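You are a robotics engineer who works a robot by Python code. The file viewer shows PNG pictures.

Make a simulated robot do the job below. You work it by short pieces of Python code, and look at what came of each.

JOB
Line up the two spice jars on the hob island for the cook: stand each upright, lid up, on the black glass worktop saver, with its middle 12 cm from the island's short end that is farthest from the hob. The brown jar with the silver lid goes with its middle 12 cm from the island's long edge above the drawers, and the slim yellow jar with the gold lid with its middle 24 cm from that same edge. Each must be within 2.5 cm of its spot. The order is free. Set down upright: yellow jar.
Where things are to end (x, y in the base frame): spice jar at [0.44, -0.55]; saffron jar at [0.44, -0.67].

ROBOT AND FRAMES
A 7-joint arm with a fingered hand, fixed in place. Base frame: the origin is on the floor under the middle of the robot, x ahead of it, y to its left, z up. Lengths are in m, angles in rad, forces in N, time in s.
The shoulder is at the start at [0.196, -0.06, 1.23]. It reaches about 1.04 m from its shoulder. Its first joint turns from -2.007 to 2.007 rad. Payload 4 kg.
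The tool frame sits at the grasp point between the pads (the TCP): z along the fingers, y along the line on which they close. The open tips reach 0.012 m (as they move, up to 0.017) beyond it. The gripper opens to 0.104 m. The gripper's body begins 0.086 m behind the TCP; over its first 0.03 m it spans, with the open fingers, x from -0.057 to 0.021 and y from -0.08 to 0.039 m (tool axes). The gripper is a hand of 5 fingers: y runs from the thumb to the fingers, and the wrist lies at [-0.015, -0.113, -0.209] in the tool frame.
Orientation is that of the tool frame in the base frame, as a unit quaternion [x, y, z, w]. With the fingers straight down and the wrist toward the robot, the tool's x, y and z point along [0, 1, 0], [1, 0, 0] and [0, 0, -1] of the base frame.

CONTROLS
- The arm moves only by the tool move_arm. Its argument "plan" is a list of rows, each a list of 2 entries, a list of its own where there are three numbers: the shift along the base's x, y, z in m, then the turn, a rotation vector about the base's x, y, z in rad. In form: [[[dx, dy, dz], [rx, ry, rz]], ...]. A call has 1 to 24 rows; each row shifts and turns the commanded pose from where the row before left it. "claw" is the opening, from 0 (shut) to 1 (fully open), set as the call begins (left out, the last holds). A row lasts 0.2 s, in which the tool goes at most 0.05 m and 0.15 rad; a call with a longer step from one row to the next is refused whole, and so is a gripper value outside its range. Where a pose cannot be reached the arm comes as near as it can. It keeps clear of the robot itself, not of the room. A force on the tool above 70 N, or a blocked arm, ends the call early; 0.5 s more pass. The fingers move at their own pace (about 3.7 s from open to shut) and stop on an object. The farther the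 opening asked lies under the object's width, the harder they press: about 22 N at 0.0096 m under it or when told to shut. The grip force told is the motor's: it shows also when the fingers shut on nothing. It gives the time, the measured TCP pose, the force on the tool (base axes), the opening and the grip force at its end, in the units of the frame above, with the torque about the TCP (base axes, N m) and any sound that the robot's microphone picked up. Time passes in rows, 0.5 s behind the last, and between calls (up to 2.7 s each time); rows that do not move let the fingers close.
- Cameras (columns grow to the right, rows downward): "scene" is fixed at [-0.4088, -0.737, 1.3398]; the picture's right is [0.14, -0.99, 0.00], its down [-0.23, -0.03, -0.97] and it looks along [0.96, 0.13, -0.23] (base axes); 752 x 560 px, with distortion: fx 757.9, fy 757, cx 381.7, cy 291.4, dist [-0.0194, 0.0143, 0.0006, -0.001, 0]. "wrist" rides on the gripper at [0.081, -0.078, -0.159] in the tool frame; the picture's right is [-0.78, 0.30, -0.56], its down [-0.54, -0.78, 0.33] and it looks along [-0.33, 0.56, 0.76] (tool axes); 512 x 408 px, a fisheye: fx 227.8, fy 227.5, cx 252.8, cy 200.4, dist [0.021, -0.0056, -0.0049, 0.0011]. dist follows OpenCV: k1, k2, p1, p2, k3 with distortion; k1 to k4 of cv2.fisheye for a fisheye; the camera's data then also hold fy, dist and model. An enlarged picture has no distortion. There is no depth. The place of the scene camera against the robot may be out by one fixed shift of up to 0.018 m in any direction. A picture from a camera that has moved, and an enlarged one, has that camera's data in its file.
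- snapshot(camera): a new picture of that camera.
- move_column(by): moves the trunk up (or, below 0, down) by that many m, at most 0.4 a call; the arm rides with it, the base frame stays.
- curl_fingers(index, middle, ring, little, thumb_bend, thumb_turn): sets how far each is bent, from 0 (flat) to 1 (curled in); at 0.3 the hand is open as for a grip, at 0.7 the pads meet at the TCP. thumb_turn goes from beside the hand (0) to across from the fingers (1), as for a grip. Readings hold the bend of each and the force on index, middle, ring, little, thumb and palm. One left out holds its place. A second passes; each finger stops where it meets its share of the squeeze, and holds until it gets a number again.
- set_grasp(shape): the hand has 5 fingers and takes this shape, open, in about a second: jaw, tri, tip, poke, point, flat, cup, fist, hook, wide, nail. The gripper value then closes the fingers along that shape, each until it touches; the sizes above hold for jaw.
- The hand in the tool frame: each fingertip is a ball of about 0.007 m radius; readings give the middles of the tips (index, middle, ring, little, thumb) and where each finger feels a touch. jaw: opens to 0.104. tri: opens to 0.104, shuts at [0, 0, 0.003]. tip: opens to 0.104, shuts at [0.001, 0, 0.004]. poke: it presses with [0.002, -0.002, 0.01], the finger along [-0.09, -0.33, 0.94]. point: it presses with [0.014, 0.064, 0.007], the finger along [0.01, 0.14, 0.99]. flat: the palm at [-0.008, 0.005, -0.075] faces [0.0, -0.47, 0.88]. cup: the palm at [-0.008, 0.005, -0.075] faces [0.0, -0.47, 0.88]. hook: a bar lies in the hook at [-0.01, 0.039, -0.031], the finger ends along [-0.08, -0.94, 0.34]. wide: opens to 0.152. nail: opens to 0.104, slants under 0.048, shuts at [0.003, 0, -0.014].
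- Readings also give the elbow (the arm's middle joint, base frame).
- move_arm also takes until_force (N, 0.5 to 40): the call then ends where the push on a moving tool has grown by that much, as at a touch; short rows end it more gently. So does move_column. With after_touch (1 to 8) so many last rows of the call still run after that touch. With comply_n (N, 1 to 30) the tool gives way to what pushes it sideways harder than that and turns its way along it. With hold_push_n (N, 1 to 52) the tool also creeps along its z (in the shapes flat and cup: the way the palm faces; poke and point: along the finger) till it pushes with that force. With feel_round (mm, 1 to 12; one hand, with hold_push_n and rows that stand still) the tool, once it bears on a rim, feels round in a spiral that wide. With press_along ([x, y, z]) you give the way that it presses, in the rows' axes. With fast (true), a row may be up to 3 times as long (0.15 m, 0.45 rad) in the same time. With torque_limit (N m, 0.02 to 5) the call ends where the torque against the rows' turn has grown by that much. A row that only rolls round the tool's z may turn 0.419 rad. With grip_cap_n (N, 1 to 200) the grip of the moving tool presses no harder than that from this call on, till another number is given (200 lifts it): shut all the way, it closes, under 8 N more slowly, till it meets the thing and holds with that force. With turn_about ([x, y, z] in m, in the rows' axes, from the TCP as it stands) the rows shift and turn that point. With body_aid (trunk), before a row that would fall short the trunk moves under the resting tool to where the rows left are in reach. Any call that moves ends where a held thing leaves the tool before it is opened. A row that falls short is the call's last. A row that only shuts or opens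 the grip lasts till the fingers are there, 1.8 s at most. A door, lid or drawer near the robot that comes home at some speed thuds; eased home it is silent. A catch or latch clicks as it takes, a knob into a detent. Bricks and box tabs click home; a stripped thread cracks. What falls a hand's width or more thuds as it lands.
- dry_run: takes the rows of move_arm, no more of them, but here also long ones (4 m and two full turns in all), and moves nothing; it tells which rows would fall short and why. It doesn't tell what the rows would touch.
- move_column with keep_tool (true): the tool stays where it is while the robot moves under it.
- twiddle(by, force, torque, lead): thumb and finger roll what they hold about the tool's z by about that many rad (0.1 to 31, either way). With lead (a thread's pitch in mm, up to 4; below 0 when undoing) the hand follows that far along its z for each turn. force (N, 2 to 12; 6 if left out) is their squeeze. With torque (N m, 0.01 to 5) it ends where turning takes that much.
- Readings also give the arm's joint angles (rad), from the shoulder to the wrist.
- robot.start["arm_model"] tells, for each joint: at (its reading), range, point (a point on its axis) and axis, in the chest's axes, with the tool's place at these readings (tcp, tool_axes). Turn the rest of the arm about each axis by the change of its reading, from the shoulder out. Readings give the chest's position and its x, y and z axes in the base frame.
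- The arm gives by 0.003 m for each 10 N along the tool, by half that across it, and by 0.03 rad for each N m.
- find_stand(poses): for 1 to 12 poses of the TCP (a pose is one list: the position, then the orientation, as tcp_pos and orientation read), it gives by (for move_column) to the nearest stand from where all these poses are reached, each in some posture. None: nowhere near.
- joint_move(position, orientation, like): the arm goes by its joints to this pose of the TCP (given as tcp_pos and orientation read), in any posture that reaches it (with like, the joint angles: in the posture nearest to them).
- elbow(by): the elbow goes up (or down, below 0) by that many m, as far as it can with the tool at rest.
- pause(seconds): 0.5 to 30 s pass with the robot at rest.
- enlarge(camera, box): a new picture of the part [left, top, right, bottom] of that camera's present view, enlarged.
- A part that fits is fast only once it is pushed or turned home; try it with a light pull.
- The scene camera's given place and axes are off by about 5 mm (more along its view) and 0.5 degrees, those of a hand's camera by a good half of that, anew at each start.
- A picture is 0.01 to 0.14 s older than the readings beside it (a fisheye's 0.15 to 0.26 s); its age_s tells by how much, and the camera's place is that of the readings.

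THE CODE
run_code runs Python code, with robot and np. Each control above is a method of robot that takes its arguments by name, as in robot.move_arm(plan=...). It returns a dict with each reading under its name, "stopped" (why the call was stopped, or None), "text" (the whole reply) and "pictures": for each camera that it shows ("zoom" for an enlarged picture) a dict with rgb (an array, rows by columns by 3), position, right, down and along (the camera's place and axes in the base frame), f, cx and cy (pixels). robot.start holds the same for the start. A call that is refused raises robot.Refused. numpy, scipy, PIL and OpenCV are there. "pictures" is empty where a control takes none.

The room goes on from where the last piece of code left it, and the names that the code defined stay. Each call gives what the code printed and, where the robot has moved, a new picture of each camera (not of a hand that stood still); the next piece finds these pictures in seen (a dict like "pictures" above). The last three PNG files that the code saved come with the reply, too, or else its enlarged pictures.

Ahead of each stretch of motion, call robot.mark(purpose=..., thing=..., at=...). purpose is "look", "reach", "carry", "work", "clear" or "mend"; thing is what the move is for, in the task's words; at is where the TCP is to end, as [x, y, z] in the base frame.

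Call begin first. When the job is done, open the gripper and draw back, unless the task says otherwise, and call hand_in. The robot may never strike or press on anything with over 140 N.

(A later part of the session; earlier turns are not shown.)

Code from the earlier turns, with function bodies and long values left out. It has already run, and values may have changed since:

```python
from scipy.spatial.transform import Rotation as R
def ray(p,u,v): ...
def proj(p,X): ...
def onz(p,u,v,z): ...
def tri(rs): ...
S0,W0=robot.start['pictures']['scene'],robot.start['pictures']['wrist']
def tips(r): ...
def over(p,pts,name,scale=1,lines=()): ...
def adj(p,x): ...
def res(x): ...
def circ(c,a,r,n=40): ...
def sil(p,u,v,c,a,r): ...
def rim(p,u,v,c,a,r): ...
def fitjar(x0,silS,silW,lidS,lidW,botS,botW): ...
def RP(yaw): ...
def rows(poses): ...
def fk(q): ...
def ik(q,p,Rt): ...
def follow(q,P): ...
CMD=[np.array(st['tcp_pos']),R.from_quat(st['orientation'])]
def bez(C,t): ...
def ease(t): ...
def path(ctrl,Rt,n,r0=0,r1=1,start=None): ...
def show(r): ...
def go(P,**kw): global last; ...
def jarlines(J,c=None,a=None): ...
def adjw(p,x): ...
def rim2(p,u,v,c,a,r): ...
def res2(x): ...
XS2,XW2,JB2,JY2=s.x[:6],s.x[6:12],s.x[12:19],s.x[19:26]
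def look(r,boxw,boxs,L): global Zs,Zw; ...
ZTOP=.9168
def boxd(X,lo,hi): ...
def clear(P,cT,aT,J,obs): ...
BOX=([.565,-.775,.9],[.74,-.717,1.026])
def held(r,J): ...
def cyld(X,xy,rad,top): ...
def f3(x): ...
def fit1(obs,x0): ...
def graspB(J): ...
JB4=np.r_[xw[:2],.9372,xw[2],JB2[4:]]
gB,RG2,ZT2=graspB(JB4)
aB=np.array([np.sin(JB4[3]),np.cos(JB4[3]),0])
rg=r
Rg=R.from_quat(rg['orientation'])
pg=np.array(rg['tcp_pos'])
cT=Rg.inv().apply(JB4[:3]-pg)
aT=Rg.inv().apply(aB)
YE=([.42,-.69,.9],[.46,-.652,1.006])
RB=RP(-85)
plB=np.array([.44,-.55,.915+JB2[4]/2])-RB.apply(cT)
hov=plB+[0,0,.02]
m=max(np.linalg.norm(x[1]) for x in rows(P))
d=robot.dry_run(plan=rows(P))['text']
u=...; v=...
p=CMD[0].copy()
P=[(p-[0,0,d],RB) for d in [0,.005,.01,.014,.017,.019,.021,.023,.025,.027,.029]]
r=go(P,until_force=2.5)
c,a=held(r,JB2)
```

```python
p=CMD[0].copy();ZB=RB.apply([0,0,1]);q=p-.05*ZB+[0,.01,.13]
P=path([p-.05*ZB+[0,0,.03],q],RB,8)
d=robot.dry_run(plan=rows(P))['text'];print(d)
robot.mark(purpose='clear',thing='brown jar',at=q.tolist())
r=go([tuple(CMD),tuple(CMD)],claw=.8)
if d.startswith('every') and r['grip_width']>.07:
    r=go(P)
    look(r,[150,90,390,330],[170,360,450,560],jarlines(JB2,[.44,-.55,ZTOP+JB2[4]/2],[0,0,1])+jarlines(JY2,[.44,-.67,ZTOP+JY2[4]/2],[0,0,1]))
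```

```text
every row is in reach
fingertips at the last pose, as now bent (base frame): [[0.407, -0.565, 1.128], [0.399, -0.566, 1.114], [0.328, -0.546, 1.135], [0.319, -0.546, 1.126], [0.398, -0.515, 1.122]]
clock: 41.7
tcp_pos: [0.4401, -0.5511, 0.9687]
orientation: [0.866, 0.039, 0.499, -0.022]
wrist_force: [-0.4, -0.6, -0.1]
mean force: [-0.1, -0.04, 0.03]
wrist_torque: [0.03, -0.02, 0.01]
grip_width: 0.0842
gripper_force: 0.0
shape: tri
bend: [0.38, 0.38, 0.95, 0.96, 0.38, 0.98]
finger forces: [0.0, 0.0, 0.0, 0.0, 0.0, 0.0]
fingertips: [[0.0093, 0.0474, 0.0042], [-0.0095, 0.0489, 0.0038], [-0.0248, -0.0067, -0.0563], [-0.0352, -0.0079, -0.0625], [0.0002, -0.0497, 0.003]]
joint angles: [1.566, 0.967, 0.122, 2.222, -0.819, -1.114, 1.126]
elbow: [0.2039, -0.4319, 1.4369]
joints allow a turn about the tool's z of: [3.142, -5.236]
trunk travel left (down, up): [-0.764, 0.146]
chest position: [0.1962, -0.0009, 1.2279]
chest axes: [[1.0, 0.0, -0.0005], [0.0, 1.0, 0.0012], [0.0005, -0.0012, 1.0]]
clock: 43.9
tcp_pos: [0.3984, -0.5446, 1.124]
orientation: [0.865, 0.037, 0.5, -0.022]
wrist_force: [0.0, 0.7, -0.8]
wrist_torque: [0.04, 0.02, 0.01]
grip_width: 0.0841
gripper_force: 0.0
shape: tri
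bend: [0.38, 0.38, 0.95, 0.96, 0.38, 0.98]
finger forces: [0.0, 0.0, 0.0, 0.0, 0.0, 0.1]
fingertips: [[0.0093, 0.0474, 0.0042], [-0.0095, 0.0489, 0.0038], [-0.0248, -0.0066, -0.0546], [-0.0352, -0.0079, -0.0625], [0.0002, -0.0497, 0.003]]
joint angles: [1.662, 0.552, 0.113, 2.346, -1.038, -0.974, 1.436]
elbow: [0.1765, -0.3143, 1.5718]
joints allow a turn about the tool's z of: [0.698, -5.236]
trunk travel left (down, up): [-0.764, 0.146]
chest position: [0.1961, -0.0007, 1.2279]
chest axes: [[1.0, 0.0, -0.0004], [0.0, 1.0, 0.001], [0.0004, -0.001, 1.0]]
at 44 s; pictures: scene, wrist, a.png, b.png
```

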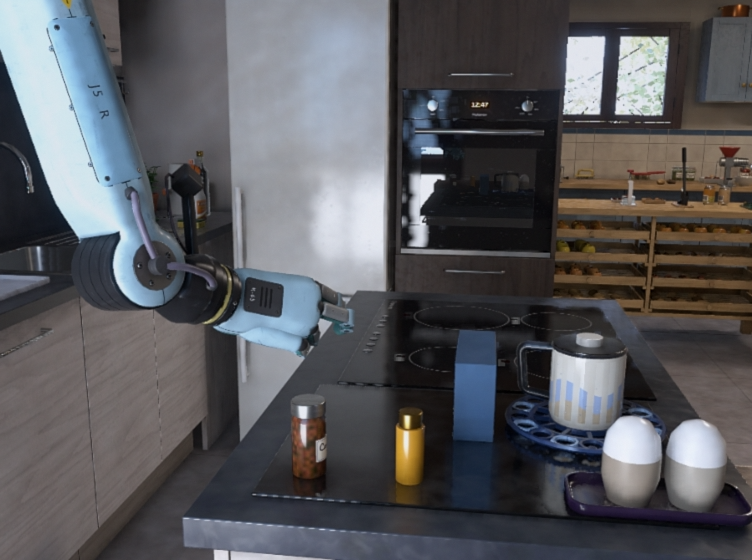

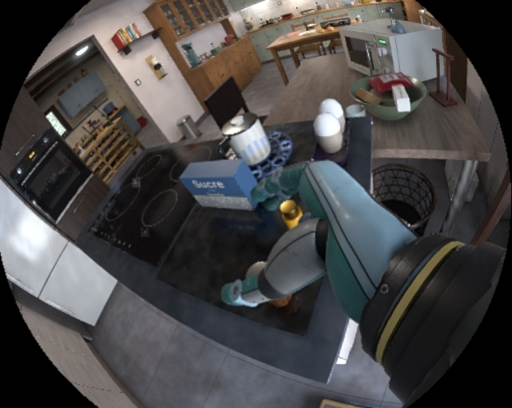

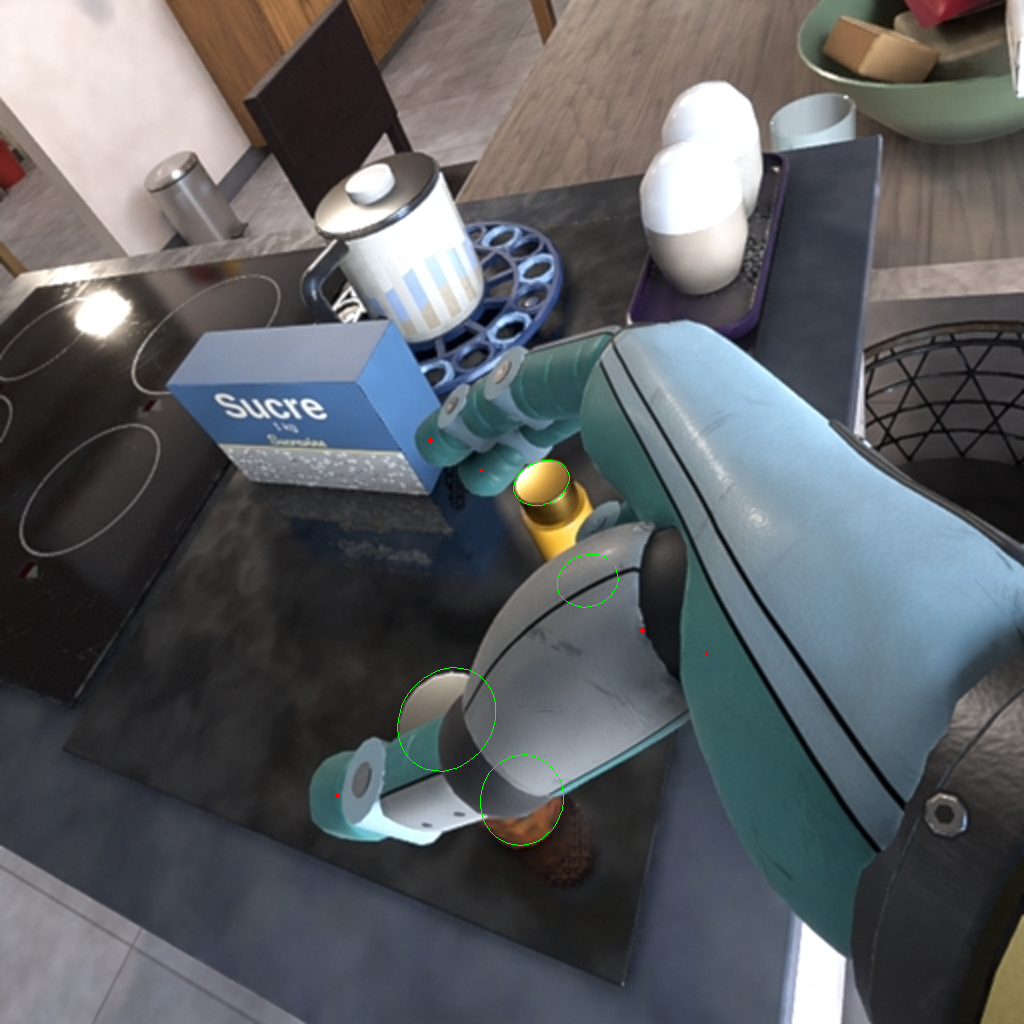

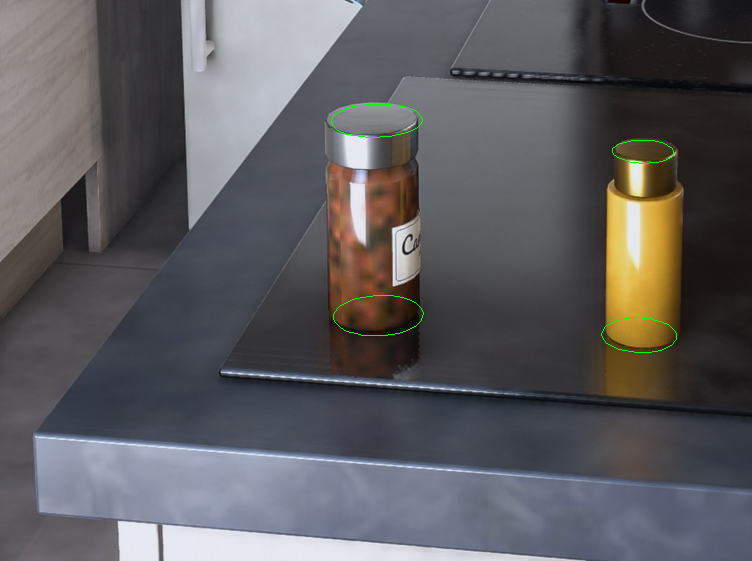

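```python
cor=onz(Zs,34,432,.9128);b=onz(Zs,372,119,ZTOP+JB2[4]);y=onz(Zs,646,150,ZTOP+JY2[4])
print(cor,b,y,(b-cor)[:2],(y-cor)[:2])
W=adjw(seen['wrist'],XW2);print('corner by wrist',onz(W,327,382,.9128),'yellow by wrist',onz(Zw,542/2,482/2,ZTOP+JY2[4]))
```

```text
[ 0.322  -0.4332  0.9128] [ 0.4406 -0.5478  1.0114] [ 0.4413 -0.6713  1.0047] [ 0.1186 -0.1146] [ 0.1193 -0.238 ]
corner by wrist [ 0.3227 -0.436   0.9128] yellow by wrist [ 0.439  -0.6698  1.0047]
at 44 s; pictures: none, as the robot has not moved
```

Request:
hand_in()

```text
Handed in.
```

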